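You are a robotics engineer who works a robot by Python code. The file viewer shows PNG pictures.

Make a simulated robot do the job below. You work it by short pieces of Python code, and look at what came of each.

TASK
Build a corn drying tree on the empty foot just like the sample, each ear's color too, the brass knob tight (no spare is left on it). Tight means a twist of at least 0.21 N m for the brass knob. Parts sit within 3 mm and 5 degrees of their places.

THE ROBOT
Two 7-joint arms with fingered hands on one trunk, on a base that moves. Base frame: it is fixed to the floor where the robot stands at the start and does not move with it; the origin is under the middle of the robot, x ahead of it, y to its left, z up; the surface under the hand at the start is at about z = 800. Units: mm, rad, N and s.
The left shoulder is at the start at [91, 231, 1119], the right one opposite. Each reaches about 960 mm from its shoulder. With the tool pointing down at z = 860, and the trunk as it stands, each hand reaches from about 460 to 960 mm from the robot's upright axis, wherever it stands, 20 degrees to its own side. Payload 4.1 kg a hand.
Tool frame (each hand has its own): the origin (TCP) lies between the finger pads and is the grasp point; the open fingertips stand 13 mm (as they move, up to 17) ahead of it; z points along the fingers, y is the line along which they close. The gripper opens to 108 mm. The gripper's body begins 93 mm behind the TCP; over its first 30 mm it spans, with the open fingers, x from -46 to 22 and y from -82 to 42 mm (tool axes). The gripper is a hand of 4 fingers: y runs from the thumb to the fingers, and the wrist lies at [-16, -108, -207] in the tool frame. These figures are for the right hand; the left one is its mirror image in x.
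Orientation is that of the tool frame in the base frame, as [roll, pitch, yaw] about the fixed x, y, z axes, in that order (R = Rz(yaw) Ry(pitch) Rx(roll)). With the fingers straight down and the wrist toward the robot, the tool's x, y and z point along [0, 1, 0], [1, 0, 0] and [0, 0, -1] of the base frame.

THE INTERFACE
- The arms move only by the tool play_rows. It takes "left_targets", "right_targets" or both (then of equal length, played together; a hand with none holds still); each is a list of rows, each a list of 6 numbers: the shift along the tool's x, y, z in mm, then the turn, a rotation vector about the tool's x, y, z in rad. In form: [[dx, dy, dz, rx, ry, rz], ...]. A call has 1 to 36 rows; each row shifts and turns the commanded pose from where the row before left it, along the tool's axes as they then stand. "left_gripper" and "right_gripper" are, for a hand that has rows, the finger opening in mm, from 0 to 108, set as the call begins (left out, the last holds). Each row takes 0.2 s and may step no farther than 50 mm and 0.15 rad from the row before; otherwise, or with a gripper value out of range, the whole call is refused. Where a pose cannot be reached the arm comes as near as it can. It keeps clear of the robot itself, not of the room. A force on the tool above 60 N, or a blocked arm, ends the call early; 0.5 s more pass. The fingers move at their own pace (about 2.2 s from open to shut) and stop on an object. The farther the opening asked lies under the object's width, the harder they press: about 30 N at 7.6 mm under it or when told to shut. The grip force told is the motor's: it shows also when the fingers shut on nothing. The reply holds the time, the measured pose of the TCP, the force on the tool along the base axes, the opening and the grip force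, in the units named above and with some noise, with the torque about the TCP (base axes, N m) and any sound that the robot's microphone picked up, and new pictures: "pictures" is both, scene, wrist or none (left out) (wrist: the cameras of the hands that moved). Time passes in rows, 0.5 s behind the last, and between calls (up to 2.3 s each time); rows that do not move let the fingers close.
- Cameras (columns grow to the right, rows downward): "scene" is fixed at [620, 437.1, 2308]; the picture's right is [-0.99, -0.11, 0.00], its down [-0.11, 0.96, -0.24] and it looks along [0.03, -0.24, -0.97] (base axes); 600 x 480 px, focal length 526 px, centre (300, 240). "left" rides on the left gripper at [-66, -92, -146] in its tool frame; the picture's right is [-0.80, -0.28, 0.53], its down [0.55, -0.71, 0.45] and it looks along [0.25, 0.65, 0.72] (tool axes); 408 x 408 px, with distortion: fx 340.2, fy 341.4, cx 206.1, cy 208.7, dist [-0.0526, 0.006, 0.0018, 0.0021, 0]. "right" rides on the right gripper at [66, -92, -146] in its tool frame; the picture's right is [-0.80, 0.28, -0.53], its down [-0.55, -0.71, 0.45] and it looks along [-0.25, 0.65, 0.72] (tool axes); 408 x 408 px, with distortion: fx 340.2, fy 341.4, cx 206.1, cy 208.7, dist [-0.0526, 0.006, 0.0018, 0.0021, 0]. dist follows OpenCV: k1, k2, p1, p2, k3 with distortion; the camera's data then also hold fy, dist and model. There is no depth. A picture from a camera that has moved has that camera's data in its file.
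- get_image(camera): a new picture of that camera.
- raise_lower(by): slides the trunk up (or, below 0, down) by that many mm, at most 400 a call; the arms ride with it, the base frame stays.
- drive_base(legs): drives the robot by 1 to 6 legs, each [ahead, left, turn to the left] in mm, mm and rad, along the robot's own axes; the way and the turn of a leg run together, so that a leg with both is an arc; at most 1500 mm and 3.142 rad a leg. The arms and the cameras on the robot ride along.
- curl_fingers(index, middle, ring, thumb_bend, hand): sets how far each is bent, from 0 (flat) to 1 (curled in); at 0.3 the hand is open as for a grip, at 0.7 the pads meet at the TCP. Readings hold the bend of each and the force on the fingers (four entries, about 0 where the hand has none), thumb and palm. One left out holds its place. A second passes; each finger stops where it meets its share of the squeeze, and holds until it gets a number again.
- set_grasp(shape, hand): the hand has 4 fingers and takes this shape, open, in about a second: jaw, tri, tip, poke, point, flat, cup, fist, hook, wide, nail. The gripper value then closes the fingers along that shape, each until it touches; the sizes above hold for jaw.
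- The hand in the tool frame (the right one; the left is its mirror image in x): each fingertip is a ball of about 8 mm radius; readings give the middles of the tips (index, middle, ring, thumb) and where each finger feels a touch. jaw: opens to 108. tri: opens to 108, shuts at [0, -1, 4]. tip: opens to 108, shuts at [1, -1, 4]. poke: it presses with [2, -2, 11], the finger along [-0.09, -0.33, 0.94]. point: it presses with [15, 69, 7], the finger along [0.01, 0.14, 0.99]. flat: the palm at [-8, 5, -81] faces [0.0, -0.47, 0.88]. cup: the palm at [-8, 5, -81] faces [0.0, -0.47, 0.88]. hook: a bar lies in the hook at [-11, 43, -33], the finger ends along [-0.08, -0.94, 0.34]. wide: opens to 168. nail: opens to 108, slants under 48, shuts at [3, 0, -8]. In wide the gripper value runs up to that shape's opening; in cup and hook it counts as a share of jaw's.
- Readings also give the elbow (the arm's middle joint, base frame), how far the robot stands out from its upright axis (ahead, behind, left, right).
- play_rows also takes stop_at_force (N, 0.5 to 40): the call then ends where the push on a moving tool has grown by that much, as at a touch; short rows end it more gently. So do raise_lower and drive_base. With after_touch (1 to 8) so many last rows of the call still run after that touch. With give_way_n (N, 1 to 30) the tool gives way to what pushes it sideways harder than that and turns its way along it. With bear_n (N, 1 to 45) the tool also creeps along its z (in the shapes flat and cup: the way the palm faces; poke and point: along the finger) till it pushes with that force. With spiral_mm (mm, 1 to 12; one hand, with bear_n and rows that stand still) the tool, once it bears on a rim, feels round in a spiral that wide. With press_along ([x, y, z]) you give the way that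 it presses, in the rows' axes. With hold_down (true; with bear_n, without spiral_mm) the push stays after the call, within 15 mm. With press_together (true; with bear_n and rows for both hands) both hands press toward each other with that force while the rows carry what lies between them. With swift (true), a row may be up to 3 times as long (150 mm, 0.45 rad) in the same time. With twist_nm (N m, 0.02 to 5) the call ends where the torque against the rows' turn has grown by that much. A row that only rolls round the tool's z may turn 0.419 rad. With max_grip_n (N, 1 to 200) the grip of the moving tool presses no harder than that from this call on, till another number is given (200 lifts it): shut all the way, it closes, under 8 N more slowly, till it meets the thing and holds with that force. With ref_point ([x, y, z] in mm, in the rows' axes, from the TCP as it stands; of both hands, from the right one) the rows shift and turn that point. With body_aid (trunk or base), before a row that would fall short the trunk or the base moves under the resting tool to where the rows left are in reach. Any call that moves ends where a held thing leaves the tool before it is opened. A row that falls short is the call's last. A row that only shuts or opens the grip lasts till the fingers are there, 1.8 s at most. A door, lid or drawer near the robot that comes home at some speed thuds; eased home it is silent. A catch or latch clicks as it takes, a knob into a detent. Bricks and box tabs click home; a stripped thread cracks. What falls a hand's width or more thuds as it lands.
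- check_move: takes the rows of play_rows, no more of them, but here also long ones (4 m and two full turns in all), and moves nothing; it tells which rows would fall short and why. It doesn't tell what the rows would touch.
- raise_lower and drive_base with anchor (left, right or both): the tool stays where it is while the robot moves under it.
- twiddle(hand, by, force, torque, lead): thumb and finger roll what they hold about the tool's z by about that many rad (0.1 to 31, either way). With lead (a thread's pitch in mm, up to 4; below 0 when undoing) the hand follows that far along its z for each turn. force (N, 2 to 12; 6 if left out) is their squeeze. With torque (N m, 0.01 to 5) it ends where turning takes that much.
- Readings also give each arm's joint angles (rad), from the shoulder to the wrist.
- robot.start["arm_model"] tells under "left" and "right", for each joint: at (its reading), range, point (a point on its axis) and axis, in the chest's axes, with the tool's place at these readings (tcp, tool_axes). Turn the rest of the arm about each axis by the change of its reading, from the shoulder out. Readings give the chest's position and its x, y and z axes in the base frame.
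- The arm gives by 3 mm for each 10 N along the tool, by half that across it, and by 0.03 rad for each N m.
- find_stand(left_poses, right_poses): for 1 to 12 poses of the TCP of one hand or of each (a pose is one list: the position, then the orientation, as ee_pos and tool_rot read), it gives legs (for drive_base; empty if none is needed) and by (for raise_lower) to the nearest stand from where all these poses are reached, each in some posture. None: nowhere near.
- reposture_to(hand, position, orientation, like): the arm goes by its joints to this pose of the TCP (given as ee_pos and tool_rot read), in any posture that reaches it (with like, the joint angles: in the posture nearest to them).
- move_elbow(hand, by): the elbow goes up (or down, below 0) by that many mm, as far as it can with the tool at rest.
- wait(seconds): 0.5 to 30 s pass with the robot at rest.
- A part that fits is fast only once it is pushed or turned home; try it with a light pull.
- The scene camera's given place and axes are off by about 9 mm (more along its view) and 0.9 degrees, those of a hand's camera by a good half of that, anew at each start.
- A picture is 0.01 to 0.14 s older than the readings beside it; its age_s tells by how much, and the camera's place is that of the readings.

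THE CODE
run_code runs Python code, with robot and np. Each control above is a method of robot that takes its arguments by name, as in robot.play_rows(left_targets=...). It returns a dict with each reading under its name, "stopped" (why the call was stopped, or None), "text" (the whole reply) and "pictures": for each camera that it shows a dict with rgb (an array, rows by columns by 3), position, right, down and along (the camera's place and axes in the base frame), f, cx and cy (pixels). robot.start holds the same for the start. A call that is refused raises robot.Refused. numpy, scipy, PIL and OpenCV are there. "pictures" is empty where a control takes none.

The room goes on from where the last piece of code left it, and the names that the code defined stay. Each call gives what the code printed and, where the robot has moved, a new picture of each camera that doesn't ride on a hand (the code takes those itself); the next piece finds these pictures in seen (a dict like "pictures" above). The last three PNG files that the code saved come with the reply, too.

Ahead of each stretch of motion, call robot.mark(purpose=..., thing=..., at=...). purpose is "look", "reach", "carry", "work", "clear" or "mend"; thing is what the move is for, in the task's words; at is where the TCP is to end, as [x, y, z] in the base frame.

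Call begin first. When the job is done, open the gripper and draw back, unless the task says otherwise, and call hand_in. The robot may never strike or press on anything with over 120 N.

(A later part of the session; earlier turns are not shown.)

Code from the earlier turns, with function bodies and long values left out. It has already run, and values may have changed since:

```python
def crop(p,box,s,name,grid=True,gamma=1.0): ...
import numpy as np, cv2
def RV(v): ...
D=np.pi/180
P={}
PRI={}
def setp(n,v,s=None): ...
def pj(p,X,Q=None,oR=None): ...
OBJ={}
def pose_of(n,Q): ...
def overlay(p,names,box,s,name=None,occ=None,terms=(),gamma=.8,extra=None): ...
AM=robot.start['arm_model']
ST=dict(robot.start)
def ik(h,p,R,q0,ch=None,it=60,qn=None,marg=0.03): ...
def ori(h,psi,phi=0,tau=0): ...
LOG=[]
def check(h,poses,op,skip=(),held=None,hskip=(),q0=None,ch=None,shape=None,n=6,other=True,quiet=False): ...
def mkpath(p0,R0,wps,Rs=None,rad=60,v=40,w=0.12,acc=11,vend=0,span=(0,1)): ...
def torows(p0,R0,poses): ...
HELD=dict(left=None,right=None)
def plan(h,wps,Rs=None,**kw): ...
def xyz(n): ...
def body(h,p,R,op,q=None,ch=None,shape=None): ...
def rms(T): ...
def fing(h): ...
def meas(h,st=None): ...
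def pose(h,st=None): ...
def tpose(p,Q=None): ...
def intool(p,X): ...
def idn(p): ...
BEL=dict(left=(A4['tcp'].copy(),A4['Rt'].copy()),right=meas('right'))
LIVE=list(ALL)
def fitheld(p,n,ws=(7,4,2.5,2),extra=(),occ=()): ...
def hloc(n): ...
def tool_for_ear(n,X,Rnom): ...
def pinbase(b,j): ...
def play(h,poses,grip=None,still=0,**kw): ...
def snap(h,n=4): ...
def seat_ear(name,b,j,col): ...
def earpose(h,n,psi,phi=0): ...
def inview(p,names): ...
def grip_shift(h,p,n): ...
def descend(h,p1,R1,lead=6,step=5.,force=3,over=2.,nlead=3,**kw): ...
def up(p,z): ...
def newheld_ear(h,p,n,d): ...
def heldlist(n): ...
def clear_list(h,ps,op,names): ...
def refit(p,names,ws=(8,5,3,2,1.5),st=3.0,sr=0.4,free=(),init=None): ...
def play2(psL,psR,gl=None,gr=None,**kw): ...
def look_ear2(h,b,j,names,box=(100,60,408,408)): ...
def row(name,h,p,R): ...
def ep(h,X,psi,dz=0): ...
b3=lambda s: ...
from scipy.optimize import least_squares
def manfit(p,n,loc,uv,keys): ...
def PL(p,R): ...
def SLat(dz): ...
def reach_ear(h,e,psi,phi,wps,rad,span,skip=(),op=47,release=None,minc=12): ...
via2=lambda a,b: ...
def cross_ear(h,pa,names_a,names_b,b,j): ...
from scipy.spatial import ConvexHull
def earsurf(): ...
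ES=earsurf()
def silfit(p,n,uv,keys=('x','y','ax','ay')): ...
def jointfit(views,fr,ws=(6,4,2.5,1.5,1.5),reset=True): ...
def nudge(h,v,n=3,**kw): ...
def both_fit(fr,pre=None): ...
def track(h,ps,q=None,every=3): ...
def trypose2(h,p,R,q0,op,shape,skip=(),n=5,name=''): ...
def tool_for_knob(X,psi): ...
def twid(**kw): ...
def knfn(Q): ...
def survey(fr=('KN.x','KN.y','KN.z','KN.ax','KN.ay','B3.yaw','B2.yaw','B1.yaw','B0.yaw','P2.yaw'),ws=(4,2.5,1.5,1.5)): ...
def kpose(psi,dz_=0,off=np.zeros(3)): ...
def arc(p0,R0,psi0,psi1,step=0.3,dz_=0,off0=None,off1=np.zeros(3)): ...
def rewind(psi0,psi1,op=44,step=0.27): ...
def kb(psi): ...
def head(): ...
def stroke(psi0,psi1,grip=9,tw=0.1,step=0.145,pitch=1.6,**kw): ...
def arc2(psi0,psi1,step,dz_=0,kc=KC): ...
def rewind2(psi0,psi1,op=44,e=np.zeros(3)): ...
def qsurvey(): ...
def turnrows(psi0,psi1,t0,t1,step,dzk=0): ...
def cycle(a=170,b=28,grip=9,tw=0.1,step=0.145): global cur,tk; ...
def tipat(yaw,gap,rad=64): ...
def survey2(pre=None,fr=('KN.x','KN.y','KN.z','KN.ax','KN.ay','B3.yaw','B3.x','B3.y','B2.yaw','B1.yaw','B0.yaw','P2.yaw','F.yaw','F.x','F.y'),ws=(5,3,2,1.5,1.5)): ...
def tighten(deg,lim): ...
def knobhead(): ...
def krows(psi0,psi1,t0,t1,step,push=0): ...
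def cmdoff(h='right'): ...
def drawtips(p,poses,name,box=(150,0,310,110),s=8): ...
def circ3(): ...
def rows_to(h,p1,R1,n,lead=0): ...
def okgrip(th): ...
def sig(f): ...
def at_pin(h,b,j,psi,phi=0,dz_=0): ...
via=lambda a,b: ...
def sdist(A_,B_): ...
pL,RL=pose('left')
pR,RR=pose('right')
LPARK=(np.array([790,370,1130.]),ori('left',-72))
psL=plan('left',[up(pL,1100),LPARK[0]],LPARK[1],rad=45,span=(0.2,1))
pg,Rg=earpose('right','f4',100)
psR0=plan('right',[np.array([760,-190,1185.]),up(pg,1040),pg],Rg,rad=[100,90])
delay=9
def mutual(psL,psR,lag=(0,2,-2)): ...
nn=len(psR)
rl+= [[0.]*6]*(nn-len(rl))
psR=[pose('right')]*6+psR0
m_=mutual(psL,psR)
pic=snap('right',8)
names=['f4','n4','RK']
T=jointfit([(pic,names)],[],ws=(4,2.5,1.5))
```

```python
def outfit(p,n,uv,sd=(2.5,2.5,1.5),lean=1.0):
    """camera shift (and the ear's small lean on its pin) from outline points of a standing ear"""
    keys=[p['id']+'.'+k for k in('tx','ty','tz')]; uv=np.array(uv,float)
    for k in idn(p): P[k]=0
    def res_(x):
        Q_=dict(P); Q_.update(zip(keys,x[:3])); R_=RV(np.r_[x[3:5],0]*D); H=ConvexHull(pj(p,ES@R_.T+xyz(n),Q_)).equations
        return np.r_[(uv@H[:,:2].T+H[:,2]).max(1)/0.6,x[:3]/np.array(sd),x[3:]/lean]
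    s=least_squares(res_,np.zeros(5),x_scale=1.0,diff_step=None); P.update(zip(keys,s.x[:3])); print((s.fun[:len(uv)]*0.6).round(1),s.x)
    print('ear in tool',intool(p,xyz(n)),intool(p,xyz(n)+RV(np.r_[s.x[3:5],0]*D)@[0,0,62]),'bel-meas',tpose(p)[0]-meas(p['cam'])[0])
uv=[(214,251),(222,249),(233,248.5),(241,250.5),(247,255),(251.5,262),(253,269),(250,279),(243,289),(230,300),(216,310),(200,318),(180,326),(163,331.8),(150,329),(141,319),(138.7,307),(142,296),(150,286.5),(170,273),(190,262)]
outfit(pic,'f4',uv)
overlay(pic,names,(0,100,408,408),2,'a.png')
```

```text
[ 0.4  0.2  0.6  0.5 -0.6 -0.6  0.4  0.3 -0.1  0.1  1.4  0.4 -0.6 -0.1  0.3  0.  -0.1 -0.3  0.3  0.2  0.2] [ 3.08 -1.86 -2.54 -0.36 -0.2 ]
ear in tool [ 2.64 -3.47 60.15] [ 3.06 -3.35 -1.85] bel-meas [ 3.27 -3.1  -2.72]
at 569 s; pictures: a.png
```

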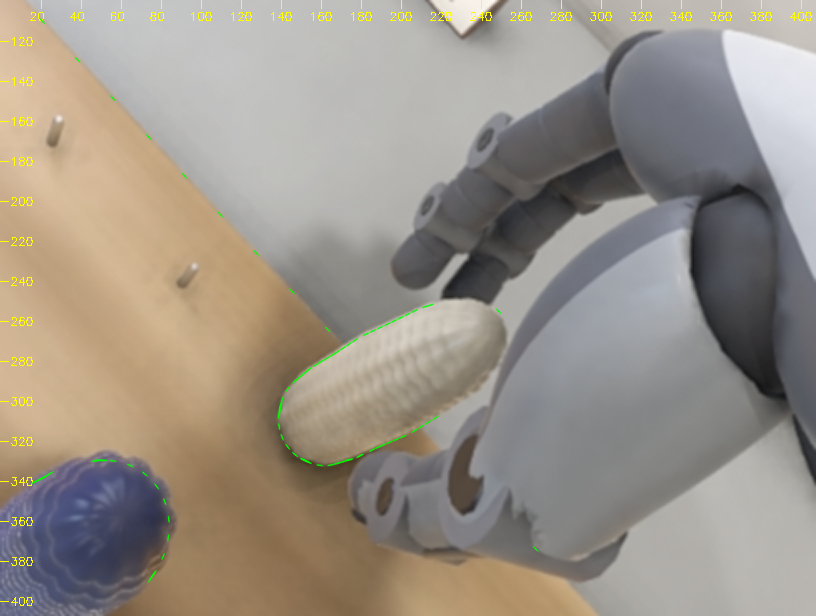

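```python
def take_ear2(h,p,e,b,j,Rnom,via,rad,span=(.2,.95),hover=45,go=True,d=None,zt=64.):
    BEL[h]=tpose(p)
    if d is None: d=grip_shift(h,p,e)*0.8
    d=np.array([d[0],d[1],intool(p,xyz(e))[2]-zt]); e_in=e in LIVE
    n=newheld_ear(h,p,e,d); p0,Rc=pose(h); pc=p0+Rc@d
    p1,R1=tool_for_ear(n,pinbase(b,j)+[0,0,hover],Rnom)
    ps=mkpath(pc,Rc,via(pc,p1)+[p1],R1,rad=rad,span=span,acc=9)
    q,w,me=check(h,ps[1:],22,held=heldlist(n),hskip=['RK'],n=8); print('d',d)
    cm=robot.check_move(**{h+'_targets':torows(p0,Rc,[(pc,Rc)]+ps)[:36]})['text']; print('   ',cm[:120].replace('\n',' | '))
    if not go or w[0][1][0]<8 or me>1 or not cm.startswith('every row'): LIVE.append(e); print('NOT MOVED'); return None
    col=OBJ[n]['col']
    robot.mark(purpose="reach",thing=col+" ear",at=pc.round().tolist())
    play(h,[(pc,Rc)],grip=0,still=6,max_grip_n=12)
    if ST[h+'_grasp_force']<5: play(h,[],still=2)
    fing(h); ff=ST[h+'_finger forces']
    if ST[h+'_opening']<12 or ff[4]<2: print('BAD GRIP'); return None
    robot.mark(purpose="carry",thing=col+" ear",at=(p1-[0,0,hover]).round().tolist())
    play(h,ps); fing(h); return n
Rn=ori('right',100,0)
via=lambda a,b:[up(a,1075),np.array([770,-215,1135.]),np.array([850,-262,1125.]),up(b,1105)]
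take_ear2('right',pic,'f4','B2',1,Rn,via,[120,70,30,25],span=(0.2,0.8),go=False,zt=63)
via2=lambda a,b:[up(a,1085),np.array([790,-245,1135.]),up(b,1125)]
take_ear2('right',pic,'f4','B2',1,Rn,via2,[130,70,45],span=(0.2,0.8),go=False,zt=63)
```

```text
22 rows, ikerr 0.0, q_end [ 1.6  1.1 -1.9  1.6  1.2 -0.5  1. ], elbow [ 470. -407. 1383.] | held/B2:13@21, held/B3:27@20, held/KN:30@19, held/P2:31@21, held/table:31@0, n3:36@0fing, held/post:36@20, KN:37@21fing
d [ 0.91 -3.29 -2.85]
    every row is in reach | right fingertips at the last pose, as now bent (base frame): [[904.0, -219.0, 1054.0], [907.0, -23
NOT MOVED
22 rows, ikerr 0.0, q_end [ 1.6  1.1 -1.9  1.6  1.2 -0.5  1. ], elbow [ 470. -407. 1382.] | held/B2:13@21, held/B3:27@20, held/KN:28@17, held/P2:31@21, held/table:31@0, KN:36@17fing, n3:36@0fing, held/post:36@20
d [ 0.91 -3.29 -2.85]
    every row is in reach | right fingertips at the last pose, as now bent (base frame): [[904.0, -219.0, 1054.0], [907.0, -23
NOT MOVED
at 569 s; pictures: scene
```

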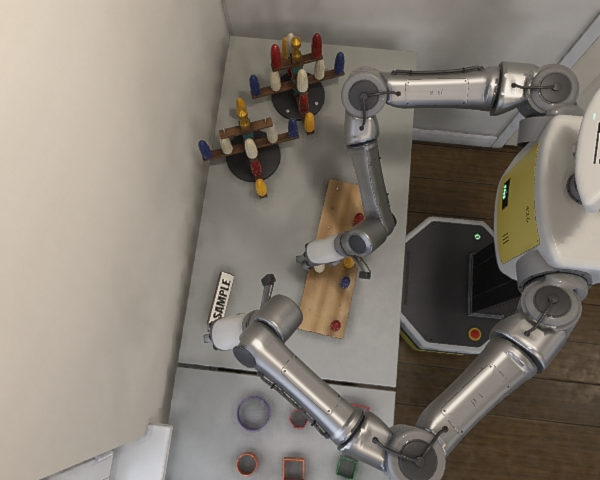

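```python
n=take_ear2('right',pic,'f4','B2',1,Rn,via,[120,70,30,25],span=(0.2,0.8),zt=63)
NR2=['B2','B3','B1','B0','P2','F','KN','e10','e11','e01','e03','e20','e12']
if n:
    BEL['right']=(meas('right')[0]+np.array([-1,-1,-2.]),meas('right')[1])
    pic=look_ear2('right','B2',1,NR2,box=(60,40,408,408)); print(cmdoff())
```

```text
22 rows, ikerr 0.0, q_end [ 1.6  1.1 -1.9  1.6  1.2 -0.5  1. ], elbow [ 470. -407. 1383.] | held/B2:13@21, held/B3:27@20, held/KN:30@19, held/P2:31@21, held/table:31@0, n3:36@0fing, held/post:36@20, KN:37@21fing
d [ 0.91 -3.29 -2.85]
    every row is in reach | right fingertips at the last pose, as now bent (base frame): [[904.0, -219.0, 1054.0], [907.0, -23
t=571.0 stop=None right: pos=[617.4 153.5 881.3] rpy=[179.8   0.1 100. ] F=[0.4, 0.1, 0.5] T=[0.01, -0.03, 0.03] open=16.9 grip=11.9 elbow=[550.1, -175.9, 1254.2] chestz=1280.3
   err [-2.26  1.68  3.88] [-0.12  0.01 -0.03] mean F [0.47, 0.13, 0.42]
   tips [[10.3, 14.4, 4.6], [-8.6, 15.1, 4.2], [-26.9, -6.5, -64.8], [-1.3, -19.8, 3.3]] ff [6.5, 5.4, 0.1, 0.0, 11.6, 0.1] {'right_touch': [[7.3, 10.0, 6.4], [-6.0, 10.0, 6.3], None, [-0.7, -13.8, 3.6]]}
   !! far off target
t=576.8 stop=None right: pos=[ 874.  -232.8 1059.7] rpy=[178.6   0.4  99.9] F=[-0.9, -0.3, -0.2] T=[0.01, 0.01, -0.02] open=15.8 grip=12.2 elbow=[467.3, -408.0, 1384.7] chestz=1277.2
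   err [-2.19  3.95  5.58] [-0.2  -0.01 -0.07] mean F None
   tips [[10.3, 14.4, 4.6], [-9.6, 14.1, 5.8], [-27.7, -4.7, -71.5], [-1.3, -19.8, 3.3]] ff [7.2, 5.1, 0.0, 0.1, 11.7, 0.0] {'right_touch': [[7.1, 8.1, 4.9], [-7.4, 9.2, 5.0], None, [-0.9, -14.8, 3.3]]}
i205: tx=1.23(0.09) ty=-1.64(0.03) tz=0.90(0.14) rx=0.11(0.02) ry=0.06(0.03) rz=0.49(0.03)
rms 0.64 396
in hand [ 2.45 -2.89 62.67] tilt [2.16 2.96 0.  ] rms 0.73 60 | ear bottom - pin base [-3.06  0.63 50.21] tilt [ 1.3  -2.47] bel-meas [ 0.6  -2.76 -0.66]
[ 0.66 -0.19 -0.97]
at 577 s; pictures: scene, a.png
```

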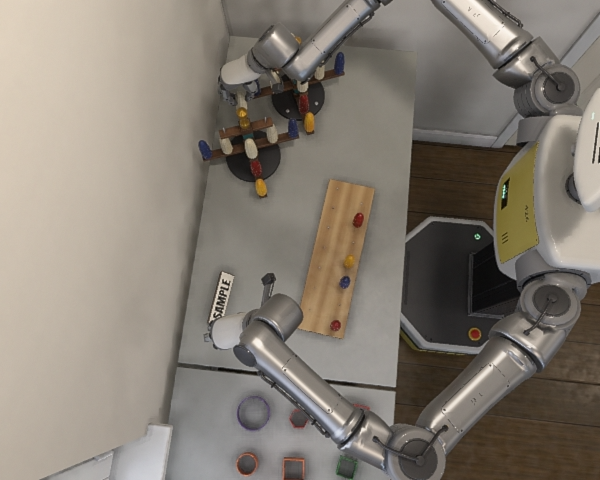

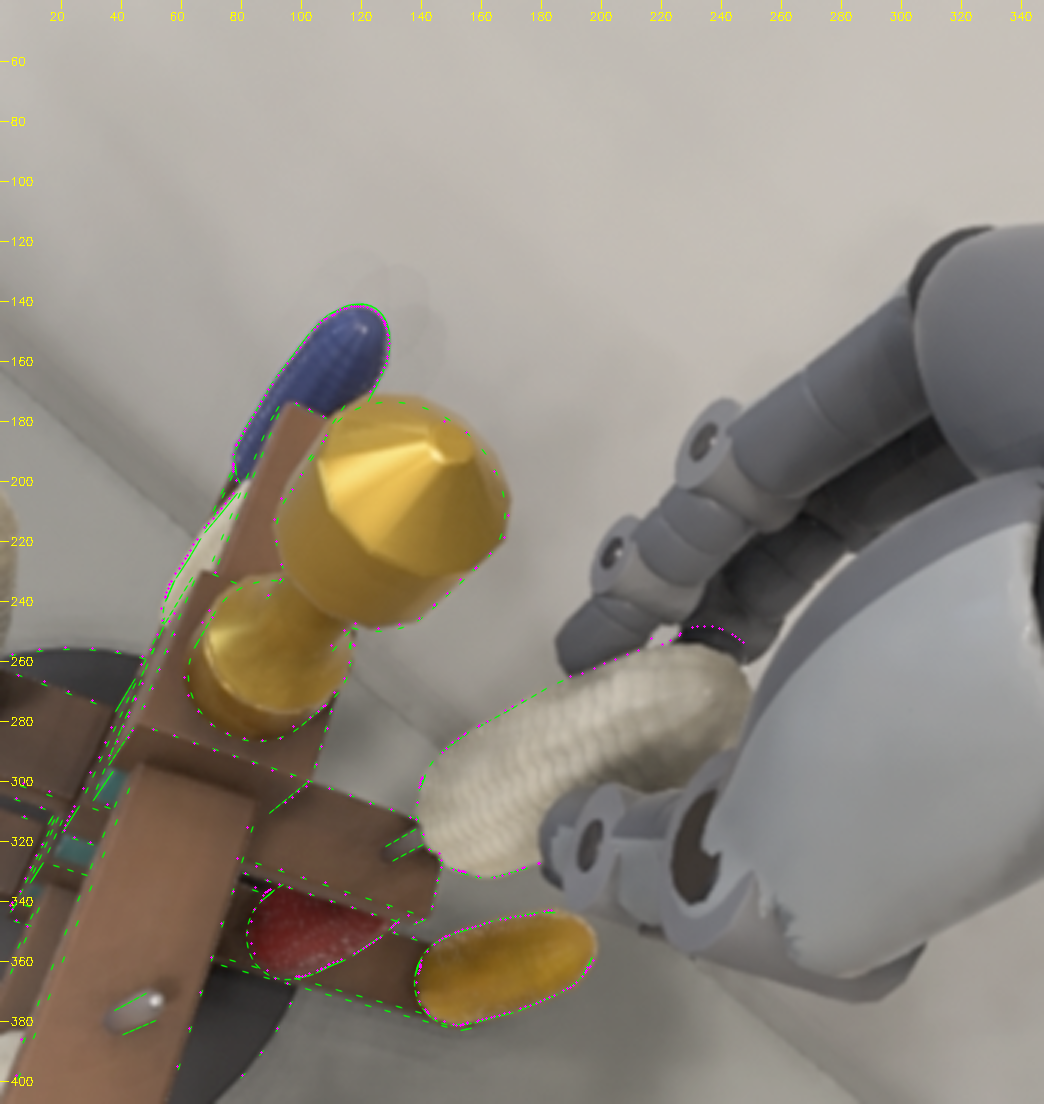

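```python
crop(pic,(110,230,270,350),7,'b.png')
for k in('tx','ty','tz'): setp(pic['id']+'.'+k,0,2.0)
fr_=['B3.yaw','B3.x','B3.y','B2.yaw','B2.x','B2.y','B1.yaw','B0.yaw','KN.x','KN.y']
Pold=dict(P)
T=jointfit([(pic,[x for x in NR2 if x!='e20'])],fr_,ws=(5,3,2,1.5)); BEL['right']=tpose(pic); print(pose('right')[0]-meas('right')[0])
overlay(pic,NR2,(0,130,220,408),4,'a.png',terms=T)
```

```text
i205: tx=0.70(0.43) ty=-1.35(0.18) tz=-0.43(0.16) rx=-0.01(0.04) ry=-0.12(0.06) rz=0.31(0.34)
B3: yaw=-0.13(0.36) x=-0.26(0.19) y=-0.44(0.13)
B2: yaw=-1.44(0.36) x=0.25(0.15) y=0.29(0.13)
B1: yaw=-0.63(0.34)
B0: yaw=-1.04(0.35)
KN: x=-0.39(0.25) y=-0.55(0.16)
rms 0.68 411
[ 0.06 -2.46 -1.98]
at 577 s; pictures: b.png, a.png
```

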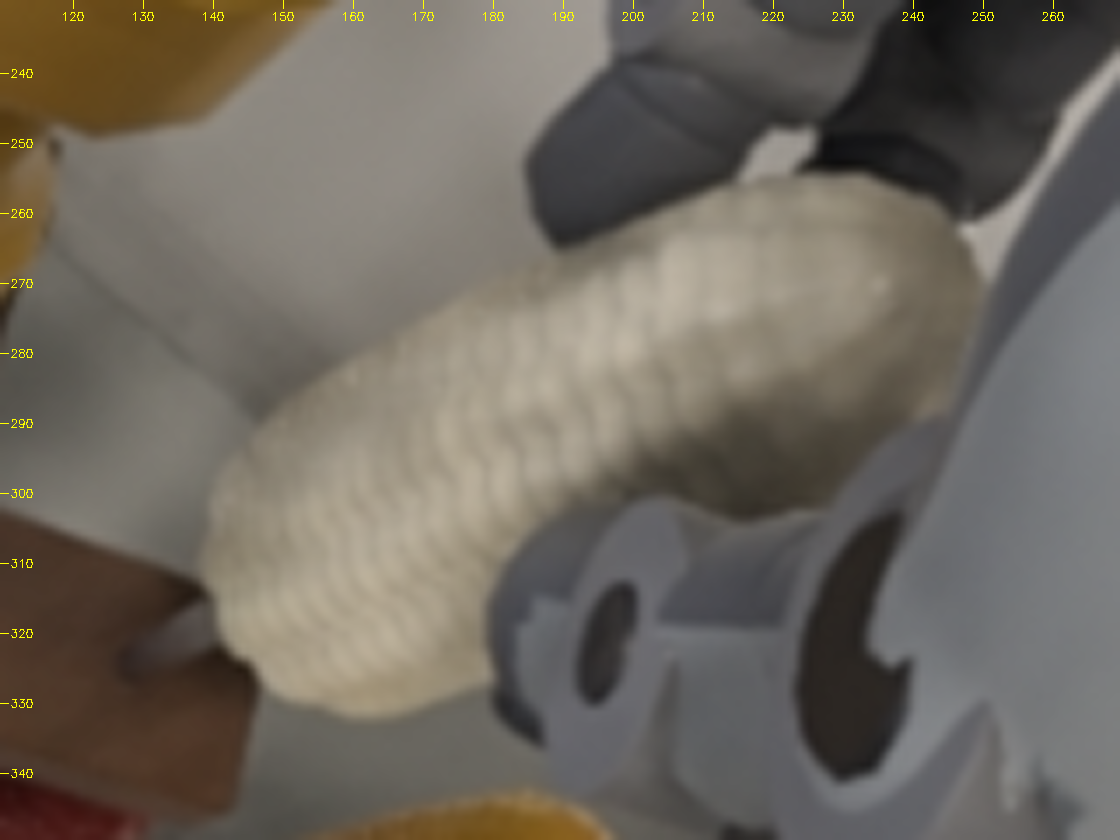

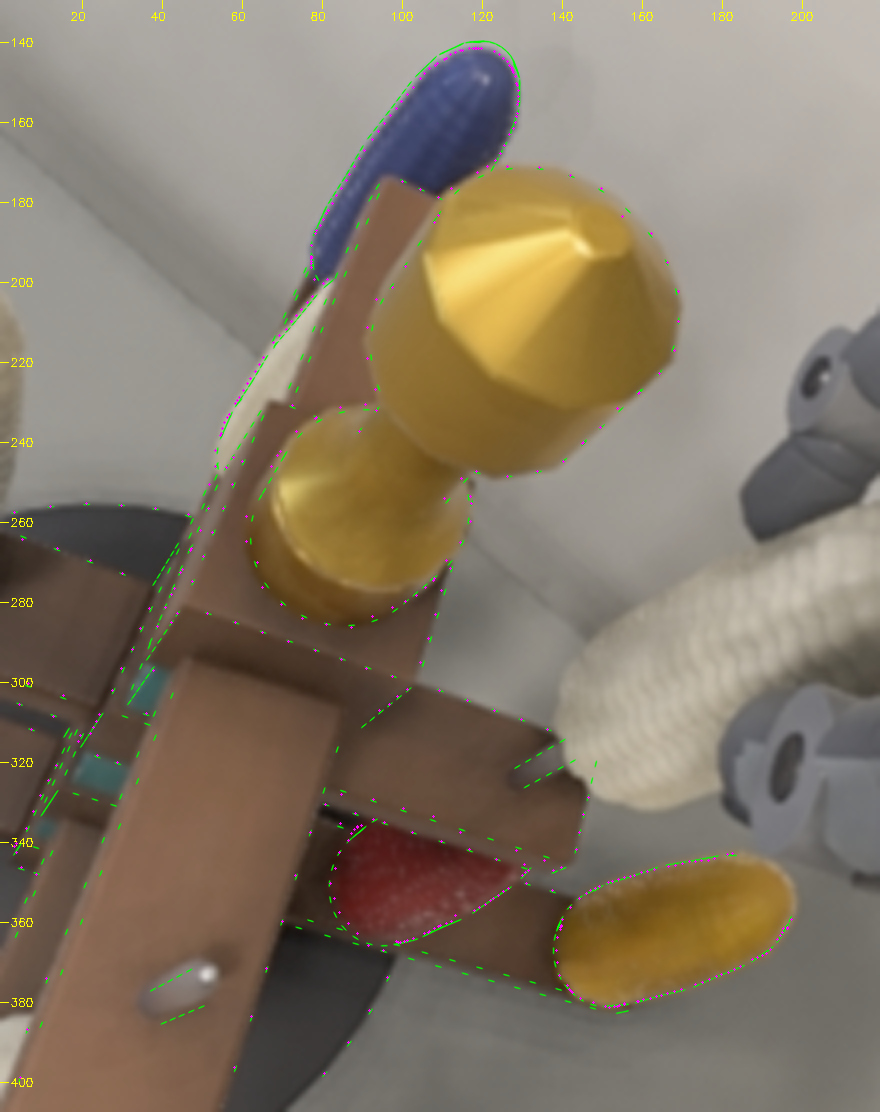

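```python
print({k:(round(P[k],2),PRI[k]) for k in P if k.startswith('hr.')})
for k in ('x','y','z','ax','ay'): P['hr.'+k]=0
print('prior',hloc('hr')[0],np.cross([0,0,-1.],hloc('hr')[1][:,2])/D)
uv=[(190,265),(205,259),(216,255.5),(226,254),(234,254.3),(241,257.5),(246,262),(249.5,269),(170,274),(157,281),(147,289.5),(141,298),(138.5,308),(141,320),(147,327),(155,331),(163,332),(178,328)]
for keys in (('x','y','z','ax','ay'),('x','y','ax','ay')):
    P['hr.z']=0; silfit(pic,'hr',uv,keys); t,Ro=hloc('hr')
    print('in hand',t,'at pads',t+Ro@[0,0,59],'tilt',np.cross([0,0,-1.],Ro[:,2])/D,'| ear bottom - pin base',xyz('hr')-pinbase('B2',1),'tilt',pose_of('hr',P)[1][:2,2]/D)
print(circ3())
overlay(pic,['hr','B2'],(110,220,280,350),6,'a.png')
```

```text
{'hr.x': (np.float64(-0.07), (0.0, 0.7)), 'hr.y': (np.float64(-3.24), (0.0, 0.7)), 'hr.z': (np.float64(0.2), (0.0, 0.3)), 'hr.ax': (np.float64(2.59), (0.0, 3)), 'hr.ay': (np.float64(1.2), (0.0, 3)), 'hr.az': (np.float64(-0.0), (0.0, 1)), 'hr.dr': (np.float64(0.01), (0.0, 0.4))}
prior [ 2.64 -1.47 62.98] [1.43 0.2  0.  ]
[-0.2 -0.6 -0.4  0.   0.6  0.3 -0.3 -0.3  0.6  1.1  0.  -0.4 -0.2  0.1  0.1 -0.   0.3  0.3] [-3.94 -0.99 -0.07  0.28 -3.02]
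in hand [ 2.09 -2.26 62.95] at pads [ 2.14 -3.89  3.97] tilt [-1.58 -0.05 -0.  ] | ear bottom - pin base [-1.86  0.2  48.61] tilt [-3.12 -0.07]
[-0.2 -0.6 -0.4  0.   0.6  0.3 -0.3 -0.3  0.6  1.1  0.  -0.4 -0.2  0.1  0.1 -0.   0.3  0.3] [-3.99 -0.97  0.27 -3.04]
in hand [ 2.1  -2.28 62.87] at pads [ 2.17 -3.94  3.9 ] tilt [-1.61 -0.06 -0.  ] | ear bottom - pin base [-1.88  0.21 48.68] tilt [-3.14 -0.06]
(array([ 0.59, -1.37]), np.float64(18.523932137013006))
at 577 s; pictures: a.png
```

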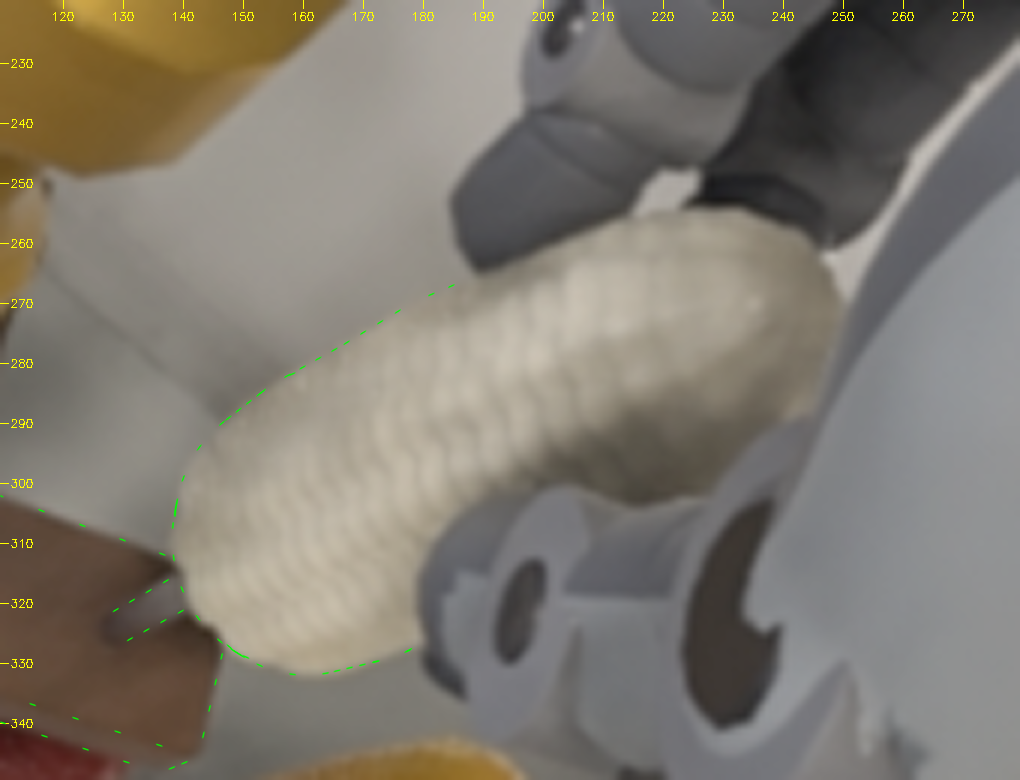

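```python
bias=pose('right')[0]-meas('right')[0]
p1,R1=tool_for_ear('hr',pinbase('B2',1),Rn)
robot.mark(purpose='carry',thing='white ear',at=p1.round().tolist())
r=descend('right',p1,R1,lead=8)
BEL['right']=(meas('right')[0]+bias,meas('right')[1])
pic=snap('right',6); pic['occ']=LIVE+['hr']
for k in('tx','ty','tz'): setp(pic['id']+'.'+k,0,2.0)
NRx=[x for x in NR2 if x not in('e20','KN')]
T=jointfit([(pic,NRx)],['B2.yaw','B3.yaw'],ws=(5,3,2,1.5)); BEL['right']=tpose(pic)
print(xyz('hr')-pinbase('B2',1),pose('right')[0]-meas('right')[0])
overlay(pic,NR2+['hr'],(0,100,300,408),3,'a.png')
```

```text
t=579.9 stop=stopped in row 12 (right hand): the force on the tool change right: pos=[ 880.1 -232.4 1012.4] rpy=[-178.2    0.1   99.6] F=[-0.2, 0.4, 0.7] T=[-0.02, 0.02, -0.01] open=15.8 grip=11.8 elbow=[483.0, -393.5, 1356.6] chestz=1277.1
   err [0.71 3.03 5.51] [-0.15  0.18 -0.42] mean F None
   above seat by 1.5
i206: tx=-0.96(0.09) ty=-0.32(0.05) tz=0.98(0.12) rx=0.12(0.03) ry=-0.10(0.04) rz=0.44(0.02)
B2: yaw=-1.09(0.10)
B3: yaw=0.11(0.09)
rms 0.60 323
[-2.22  0.09 48.68] [-0.85 -2.41 -0.68]
at 580 s; pictures: scene, a.png
```

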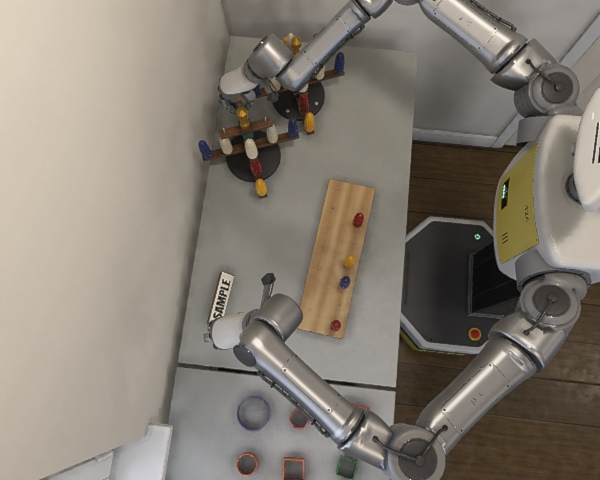

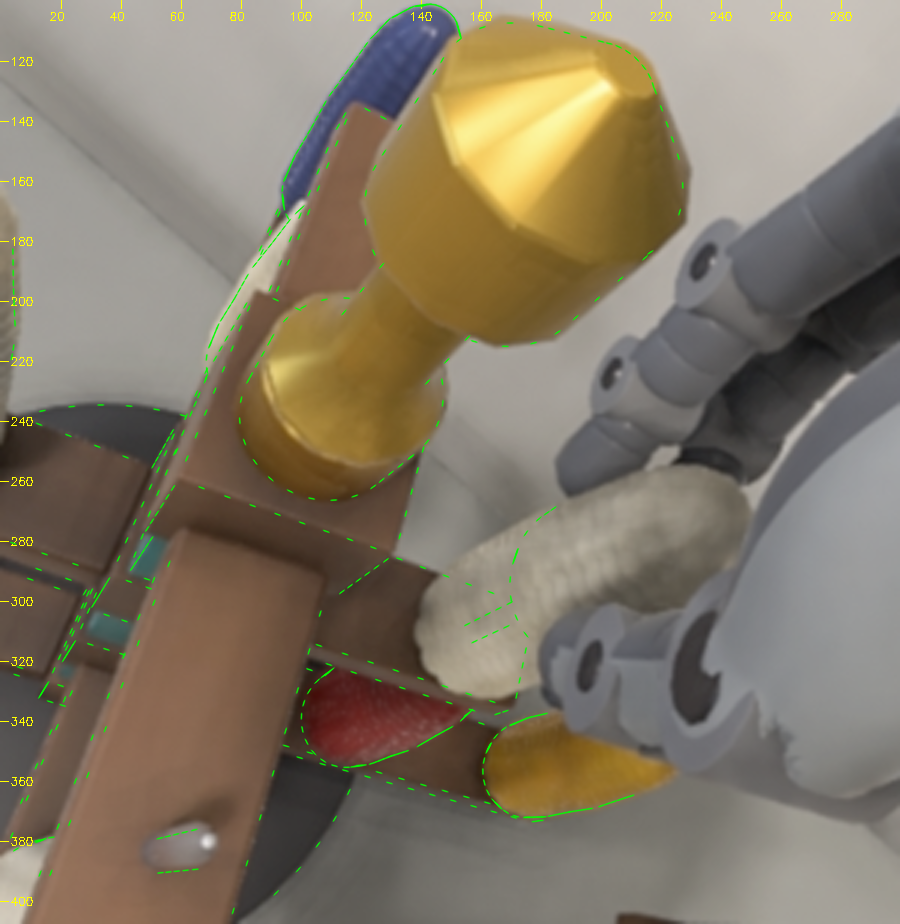

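```python
def earnow(p,n='hr'):
    tt,Rt=tpose(p); t,Ro=hloc(n); return tt+Rt@t,(Rt@Ro)[:2,2]/D
X_,tl_=earnow(pic); print(X_-pinbase('B2',1),tl_, cmdoff())
print([(r['time_s'],r['right_ee_pos'],r['right_ft_force']) for r in LOG[-2:]], ST['stopped'])
seat_ear('e21','B2',1,'white')
overlay(pic,['e21','B2'],(110,230,270,350),7,'a.png')
```

```text
[-0.54  0.52  2.83] [ 0.06 -0.02] [-0.83 -0.68 -0.92]
[(576.8, [874.0, -232.8, 1059.7], [-0.9, -0.3, -0.2]), (579.9, [880.1, -232.4, 1012.4], [-0.2, 0.4, 0.7])] stopped in row 12 (right hand): the force on the tool changed by as much as was asked; the commanded pose now lies on the row's line, as far along as the tool got
at 580 s; pictures: scene, a.png
```

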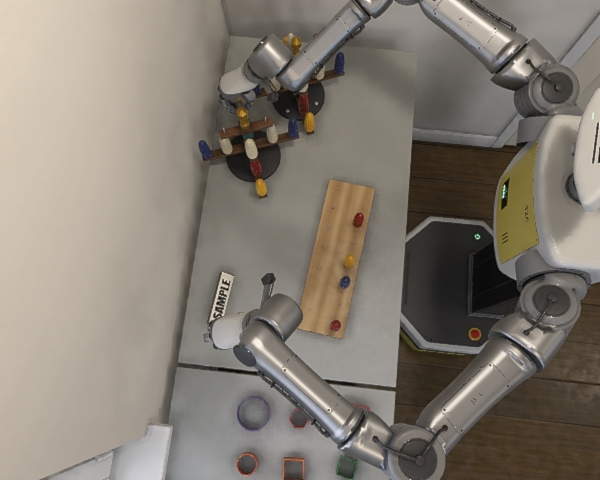

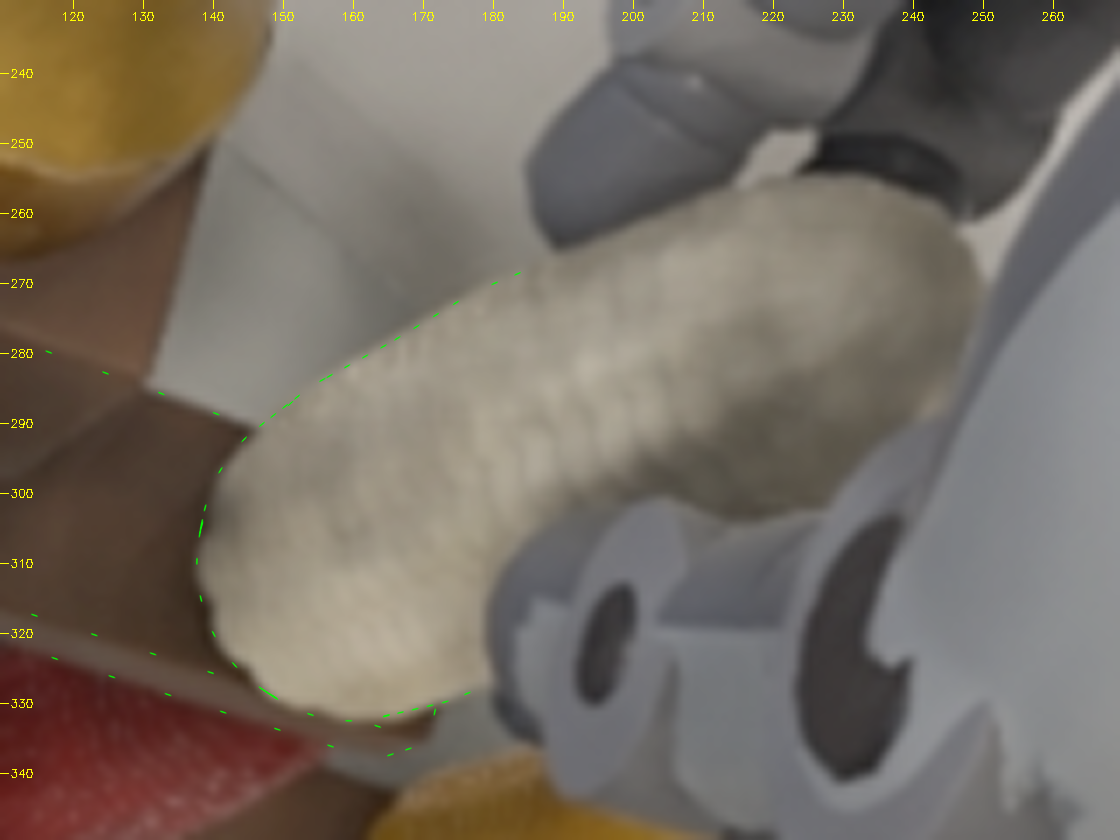

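```python
HELD['right']=None
p0,R0=pose('right')
for e,psi in (('n1',83),('n1',98),('n1',115),('n1',135),('n6',112)):
    pg,Rg=earpose('right',e,psi)
    ps=plan('right',[up(p0,1135),np.array([740,-200,1135.]),up(pg,1020),pg],Rg,rad=[50,90,80],span=(0.2,0.75))
    q,w,me=check('right',ps,47,skip=(e,'e21'),n=5); rg=AM['right']['rg']
    print(e,psi,np.minimum(q-rg[:,0],rg[:,1]-q).round(2),robot.check_move(right_targets=torows(p0,R0,ps)[:36])['text'][:160].replace('\n',' | '))
print([(r['time_s'],r['right_joint angles']) for r in LOG if abs(r['right_ee_pos'][0]-528)<8 and abs(r['right_ee_pos'][1]-70)<8])
```

```text
21 rows, ikerr 14.7, q_end [ 1.8  0.3 -2.4  2.4  0.5 -1.3  3. ], elbow [ 551. -144. 1360.] | KN:25@0hand, B3:33@0fing, B2:40@0fing, P2:43@0fing, post:46@0fing
n1 83 [1.16 0.71 0.12 0.14 2.38 0.71 0.03] every row is in reach | right fingertips at the last pose, as now bent (base frame): [[534.0, 19.0, 876.0], [533.0, -1.0, 877.0], [513.0, -16.0, 952.0], [500.0, 1
21 rows, ikerr 14.3, q_end [ 1.8  0.4 -2.5  2.4  0.2 -1.2  2.8], elbow [ 551. -164. 1366.] | KN:25@0hand, B3:33@0fing, B2:40@0fing, P2:43@0fing, post:46@0fing
n1 98 [1.16 0.76 0.03 0.16 2.64 0.8  0.16] every row is in reach | right fingertips at the last pose, as now bent (base frame): [[532.0, 22.0, 876.0], [536.0, 2.0, 877.0], [521.0, -17.0, 952.0], [501.0, 7.
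21 rows, ikerr 4.0, q_end [ 1.7  0.5 -2.5  2.3 -0.  -1.1  2.6], elbow [ 550. -223. 1356.] | KN:25@0hand, B3:33@0fing, B2:40@0fing, P2:43@0fing, post:46@0fing
n1 115 [1.23 0.9  0.03 0.19 2.84 0.93 0.45] every row is in reach | right fingertips at the last pose, as now bent (base frame): [[529.0, 25.0, 876.0], [538.0, 7.0, 877.0], [529.0, -16.0, 952.0], [503.0, 1.
21 rows, ikerr 0.1, q_end [ 1.4  0.8 -2.2  2.3 -0.  -0.9  1.8], elbow [ 512. -360. 1277.] | KN:25@0hand, B3:33@0fing, B2:40@0fing, P2:43@0fing, post:45@0fing
n1 135 [1.55 1.21 0.37 0.22 2.84 1.15 1.2 ] every row is in reach | right fingertips at the last pose, as now bent (base frame): [[524.0, 26.0, 876.0], [539.0, 13.0, 877.0], [538.0, -12.0, 952.0], [508.0, -
27 rows, ikerr 0.1, q_end [ 1.6 -0.  -1.9  1.7  0.7 -1.1  2.1], elbow [ 526.  -33. 1259.] | KN:25@0hand, B3:33@0fing, B2:40@0fing, P2:43@0fing, post:45@0fing
n6 112 [1.35 0.37 0.64 0.84 2.16 0.88 0.93] every row is in reach | right fingertips at the last pose, as now bent (base frame): [[569.0, 331.0, 876.0], [578.0, 313.0, 877.0], [568.0, 290.0, 952.0], [543.0,
[(279.8, [1.356, 0.485, -1.995, 2.26, 0.363, -1.496, 2.239]), (282.7, [1.356, 0.489, -1.995, 2.26, 0.361, -1.494, 2.238])]
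at 580 s; pictures: scene
```

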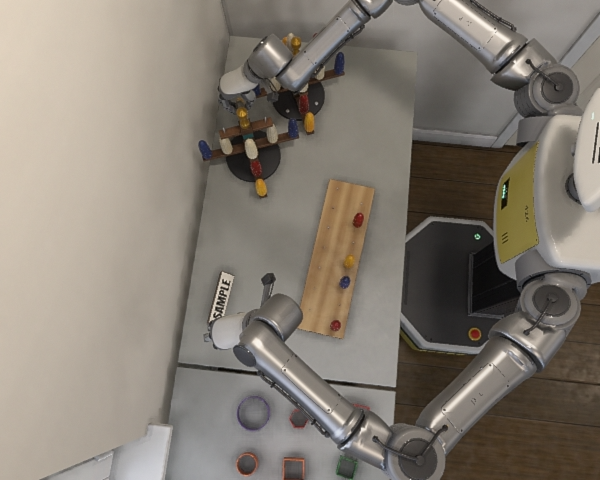

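```python
def margins(h,ps):
    q=np.array(ST[h+'_joint angles']); rg=AM[h]['rg']; mm=np.full(7,9.)
    for p_,R_ in ps: q=ik(h,p_,R_,q,None,it=25)[0]; mm=np.minimum(mm,np.minimum(q-rg[:,0],rg[:,1]-q))
    return mm.round(2)
wp=lambda a,b:[up(a,1135),np.array([750,-200,1120.]),up(b,975)]
pg,Rg=earpose('right','n1',128); ps=plan('right',wp(p0,pg)+[pg],Rg,rad=[50,90,50],span=(0.2,0.7)); mm=margins('right',ps); print(mm)
if mm.min()>0.1:
    pic=reach_ear('right','n1',128,0,wp,[50,90,50],(0.2,0.7),skip=('e21',),release='white ear'); print(cmdoff())
```

```text
[1.15 1.22 0.5  0.03 1.38 0.97 1.25]
at 580 s; pictures: none, as the robot has not moved
```

```python
for psi,phi,tau,off,zz in ((128,0,0,(0,0),975),(128,0,0,(35,0),975),(128,0,0,(50,0),965),(110,0,0,(40,0),965),(98,0,0,(40,0),965),(140,0,0,(35,0),965),(150,0,0,(35,0),965)):
    pg,Rg=earpose('right','n1',psi,phi)
    wps_=[up(p0,1135),np.array([750,-200,1120.]),up(pg,zz+20)+[off[0]*2,off[1]*2-20*(off[0]>0),0],up(pg,zz-25),pg] if off[0] else [up(p0,1135),np.array([750,-200,1120.]),up(pg,zz),pg]
    ps=plan('right',wps_,Rg,rad=[50,90,50,25][:len(wps_)-1],span=(0.2,0.7)); print(psi,off,zz,margins('right',ps),end=' '); clear_list('right',ps[-8:],47,['n1'])
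```

```text
128 (0, 0) 975 [1.15 1.22 0.5  0.03 1.38 0.97 1.25]     n1 [152, 117, 86, 55, 25, 13, 10, 10]
128 (35, 0) 975 [1.15 1.25 0.62 0.06 1.38 0.92 1.38]     n1 [149, 112, 77, 49, 25, 13, 10, 10]
128 (50, 0) 965 [1.15 1.25 0.62 0.08 1.38 0.93 1.39]     n1 [147, 108, 71, 42, 25, 13, 10, 10]
110 (40, 0) 965 [1.14 1.14 0.53 0.05 1.38 0.66 1.01]     n1 [142, 104, 68, 40, 24, 13, 10, 10]
98 (40, 0) 965 [1.14 1.05 0.49 0.04 1.38 0.52 0.76]     n1 [138, 101, 65, 37, 24, 13, 10, 10]
140 (35, 0) 965 [1.15 1.28 0.63 0.1  1.38 1.1  1.66]     n1 [153, 117, 80, 48, 25, 13, 10, 10]
150 (35, 0) 965 [1.15 1.28 0.62 0.12 1.38 1.24 1.91]     n1 [153, 119, 85, 52, 25, 13, 10, 10]
at 580 s; pictures: none, as the robot has not moved
```

```python
wp=lambda a,b:[up(a,1135),np.array([750,-200,1120.]),up(b,985)+[95,-35,0],up(b,942)]
pg,Rg=earpose('right','n1',138); ps=plan('right',wp(p0,pg)+[pg],Rg,rad=[50,90,50,25],span=(0.2,0.7)); mm=margins('right',ps); print(mm)
if mm.min()>0.08:
    pic=reach_ear('right','n1',138,0,wp,[50,90,50,25],(0.2,0.7),skip=('e21',),release='white ear'); print(cmdoff())
```

```text
[1.15 1.28 0.63 0.09 1.38 1.07 1.62]
20 rows, ikerr 0.1, q_end [ 1.1  0.9 -1.9  2.3  0.2 -0.9  1.4], elbow [ 471. -407. 1203.] | KN:20@5fing, B3:33@0fing, B2:40@0fing, P2:43@0fing, post:46@0fing, RK:54@19fing, wallx:58@0fing
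    n1 [391, 402, 422, 440, 433, 404, 372, 337, 300, 264, 227, 190, 152, 114, 77, 47, 25, 13, 10, 10]
    e21 [7, 9, 23, 55, 74, 78, 91, 110, 134, 157, 183, 213, 242, 272, 304, 337, 361, 363, 363, 363]
    every row is in reach | right fingertips at the last pose, as now bent (base frame): [[523.0, 27.0, 876.0], [539.0, 14.0, 877.0], [539.0, -11.0, 952.0], [509.0, -5.0, 878.0]]
t=581.5 stop=None right: pos=[ 880.  -232.3 1012.4] rpy=[-178.3    0.    99.6] F=[0.1, -0.1, -1.0] T=[-0.02, -0.02, -0.02] open=45.6 grip=0.0 elbow=[486.4, -393.2, 1361.0] chestz=1277.1
   err [0.75 2.51 0.68] [-0.09  0.01 -0.39] mean F [-0.26, 0.18, 0.47]
t=586.4 stop=None right: pos=[521.7  11.1 882.3] rpy=[-179.9   -0.1  137.9] F=[0.4, 0.2, -0.1] T=[-0.03, 0.0, 0.04] open=47.7 grip=0.0 elbow=[473.9, -405.0, 1196.9] chestz=1275.7
   err [0.7  3.84 1.88] [-0.03  0.1  -0.15] mean F None
[1.131, 0.871, -1.84, 2.309, 0.18, -0.929, 1.365]
i207: tx=2.24(0.09) ty=2.05(0.05) tz=-0.10(0.12) rx=0.02(0.03) ry=-0.05(0.04) rz=-0.09(0.02)
rms 0.45 357
ear in tool [ 1.37 -3.88 66.69] [ 1.37 -3.88  4.69] bel-meas [ 2.41 -0.2  -1.19]
[ 0.15 -1.12 -1.36]
at 586 s; pictures: scene, a.png
```

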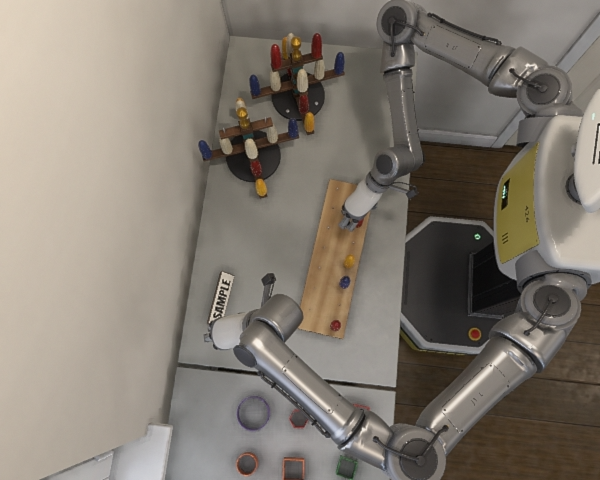

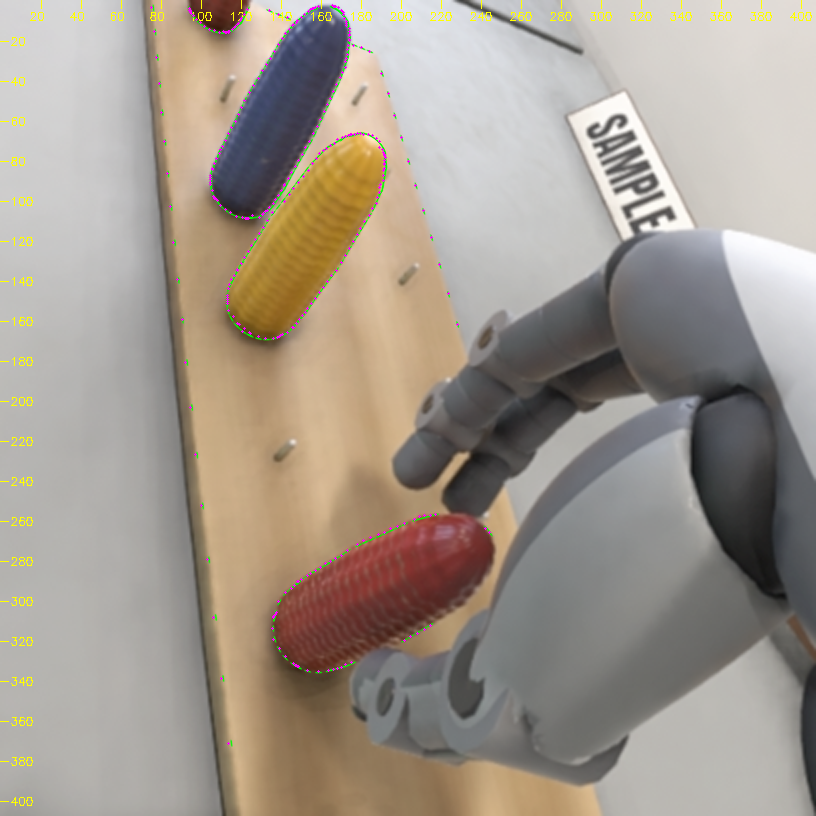

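```python
Rn=ori('right',50,0)
via=lambda a,b:[up(a,950),up(a,990)+[95,-20,0],np.array([800,-70,1165.]),up(b,1170)]
take_ear2('right',pic,'n1','B3',0,Rn,via,[28,50,80,40],span=(0.15,0.8),go=False,d=(-0.5,-1.5),zt=65.5)
p0,R0=pose('right'); p1,R1=tool_for_ear('hr',pinbase('B3',0)+[0,0,45],Rn)
ps=mkpath(p0,R0,via(p0,p1)+[p1],R1,rad=[28,50,80,40],span=(0.15,0.8),acc=9); print(margins('right',ps)); print(np.round([p for p,_ in ps[:8]]))
```

```text
22 rows, ikerr 0.0, q_end [ 1.6  0.7 -1.6  1.3  1.1 -1.4  1.7], elbow [ 531. -297. 1357.] | held/B3:13@21, held/KN:29@18, held/table:31@0, KN:33@21fing, wallx:41@20fing, held/post:45@21, held/e20:62@16, held/e21:64@21
d [-0.5  -1.5   1.19]
    every row is in reach | right fingertips at the last pose, as now bent (base frame): [[936.0, -177.0, 1110.0], [924.0, -19
NOT MOVED
[1.23 1.13 0.73 0.09 1.66 0.48 1.1 ]
[[ 524.   11.  886.]
 [ 524.   11.  900.]
 [ 524.   11.  923.]
 [ 535.    9.  951.]
 [ 569.    2.  969.]
 [ 602.   -6.  985.]
 [ 627.  -13. 1001.]
 [ 648.  -19. 1018.]]
at 586 s; pictures: scene
```

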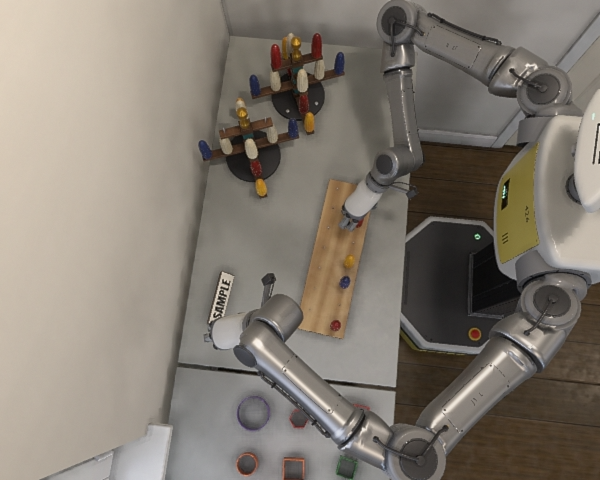

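```python
via=lambda a,b:[up(a,957),up(a,993)+[95,-20,0],np.array([800,-70,1165.]),up(b,1170)]
n=take_ear2('right',pic,'n1','B3',0,Rn,via,[28,50,80,40],span=(0.15,0.8),d=(-0.5,-1.5),zt=65.5)
NR3=['B2','B3','B1','B0','P2','F','e10','e12','e20','e21','e00','e02','KN']
def hover_look(b,j,names,b0,fr=('B3.yaw',)):
    BEL['right']=(meas('right')[0]+np.array(b0,float),meas('right')[1])
    p=snap('right',8); p['occ']=LIVE+['hr']
    for k in('tx','ty','tz'): setp(p['id']+'.'+k,0,2.0)
    T=jointfit([(p,names)],list(fr),ws=(6,4,2.5,1.5,1.5)); BEL['right']=tpose(p)
    f_,sd=fitheld(p,'hr'); t,Ro=hloc('hr')
    print('in hand',t,'at pads',t+Ro@[0,0,t[2]-4],'tilt',np.cross([0,0,-1.],Ro[:,2])/D,'rms %.2f'%rms([f_]),len(f_.q),'| ear bottom - pin base',xyz('hr')-pinbase(b,j),'tilt',pose_of('hr',P)[1][:2,2]/D,'bel-meas',pose('right')[0]-meas('right')[0],'cmd-meas',cmdoff(),circ3())
    overlay(p,names+['hr'],(0,60,340,408),3,'a.png',terms=T+[f_]); crop(p,(110,230,270,350),7,'b.png'); return p
if n: pic=hover_look('B3',0,NR3,(-1,-4,-2))
```

```text
22 rows, ikerr 0.0, q_end [ 1.6  0.7 -1.6  1.3  1.1 -1.4  1.7], elbow [ 531. -297. 1357.] | held/B3:13@21, held/KN:29@18, held/table:31@0, KN:33@21fing, wallx:41@20fing, held/post:45@21, held/e20:61@16, held/e21:64@21
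d [-0.5  -1.5   1.19]
    every row is in reach | right fingertips at the last pose, as now bent (base frame): [[936.0, -176.0, 1110.0], [924.0, -19
t=588.3 stop=None right: pos=[523.    9.3 881.7] rpy=[-179.9   -0.1  137.9] F=[-0.4, -0.3, 0.4] T=[0.0, 0.02, 0.0] open=20.5 grip=4.8 elbow=[471.7, -405.1, 1196.6] chestz=1275.7
   err [-0.47 -0.15  1.78] [-0.03  0.1  -0.01] mean F [0.08, 0.09, 0.2]
t=589.2 stop=None right: pos=[523.    9.2 881.7] rpy=[-180.    -0.1  137.9] F=[-0.2, -0.6, -0.1] T=[0.02, -0.04, 0.02] open=18.2 grip=9.1 elbow=[469.9, -404.1, 1196.8] chestz=1275.7
   err [-0.47 -0.25  1.78] [ 0.01  0.06 -0.01] mean F [0.1, -0.33, 0.31]
   tips [[9.8, 16.4, 3.8], [-9.2, 12.9, 4.8], [-27.4, -7.1, -69.0], [-1.7, -20.4, 3.1]] ff [4.2, 3.8, 0.1, 0.1, 7.2, 0.0] {'right_touch': [[8.1, 10.8, 4.4], [-5.7, 9.0, 6.5], None, [1.4, -14.7, 3.8]]}
t=595.0 stop=None right: pos=[ 908.  -163.7 1113.4] rpy=[178.9   0.3  50.1] F=[-0.4, 0.0, -0.6] T=[0.02, -0.01, 0.01] open=17.4 grip=11.9 elbow=[527.9, -307.6, 1358.1] chestz=1277.4
   err [-0.82 -1.22 -1.27] [-0.06  0.15  0.08] mean F None
   tips [[9.8, 16.4, 3.8], [-10.1, 12.3, 4.0], [-26.4, -4.8, -71.1], [-1.1, -19.1, 2.6]] ff [7.0, 4.4, 0.0, 0.0, 10.1, 0.0] {'right_touch': [[8.4, 11.7, 5.0], [-5.5, 7.9, 6.8], None, [1.1, -14.3, 3.3]]}
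i208: tx=-2.71(0.12) ty=1.64(0.20) tz=4.46(0.22) rx=-0.04(0.05) ry=-0.35(0.04) rz=0.44(0.05)
B3: yaw=0.03(0.12)
rms 0.64 362
in hand [ 4.27 -3.72 65.65] at pads [ 4.64 -2.22  4.02] tilt [ 1.39 -0.34  0.  ] rms 0.64 77 | ear bottom - pin base [-3.63 -1.49 46.38] tilt [0.25 0.4 ] bel-meas [-3.94 -1.38  2.83] cmd-meas [-1.29  0.29  0.11] (array([ 3.  , -0.94]), np.float64(18.621536230677478))
at 595 s; pictures: scene, a.png, b.png
```

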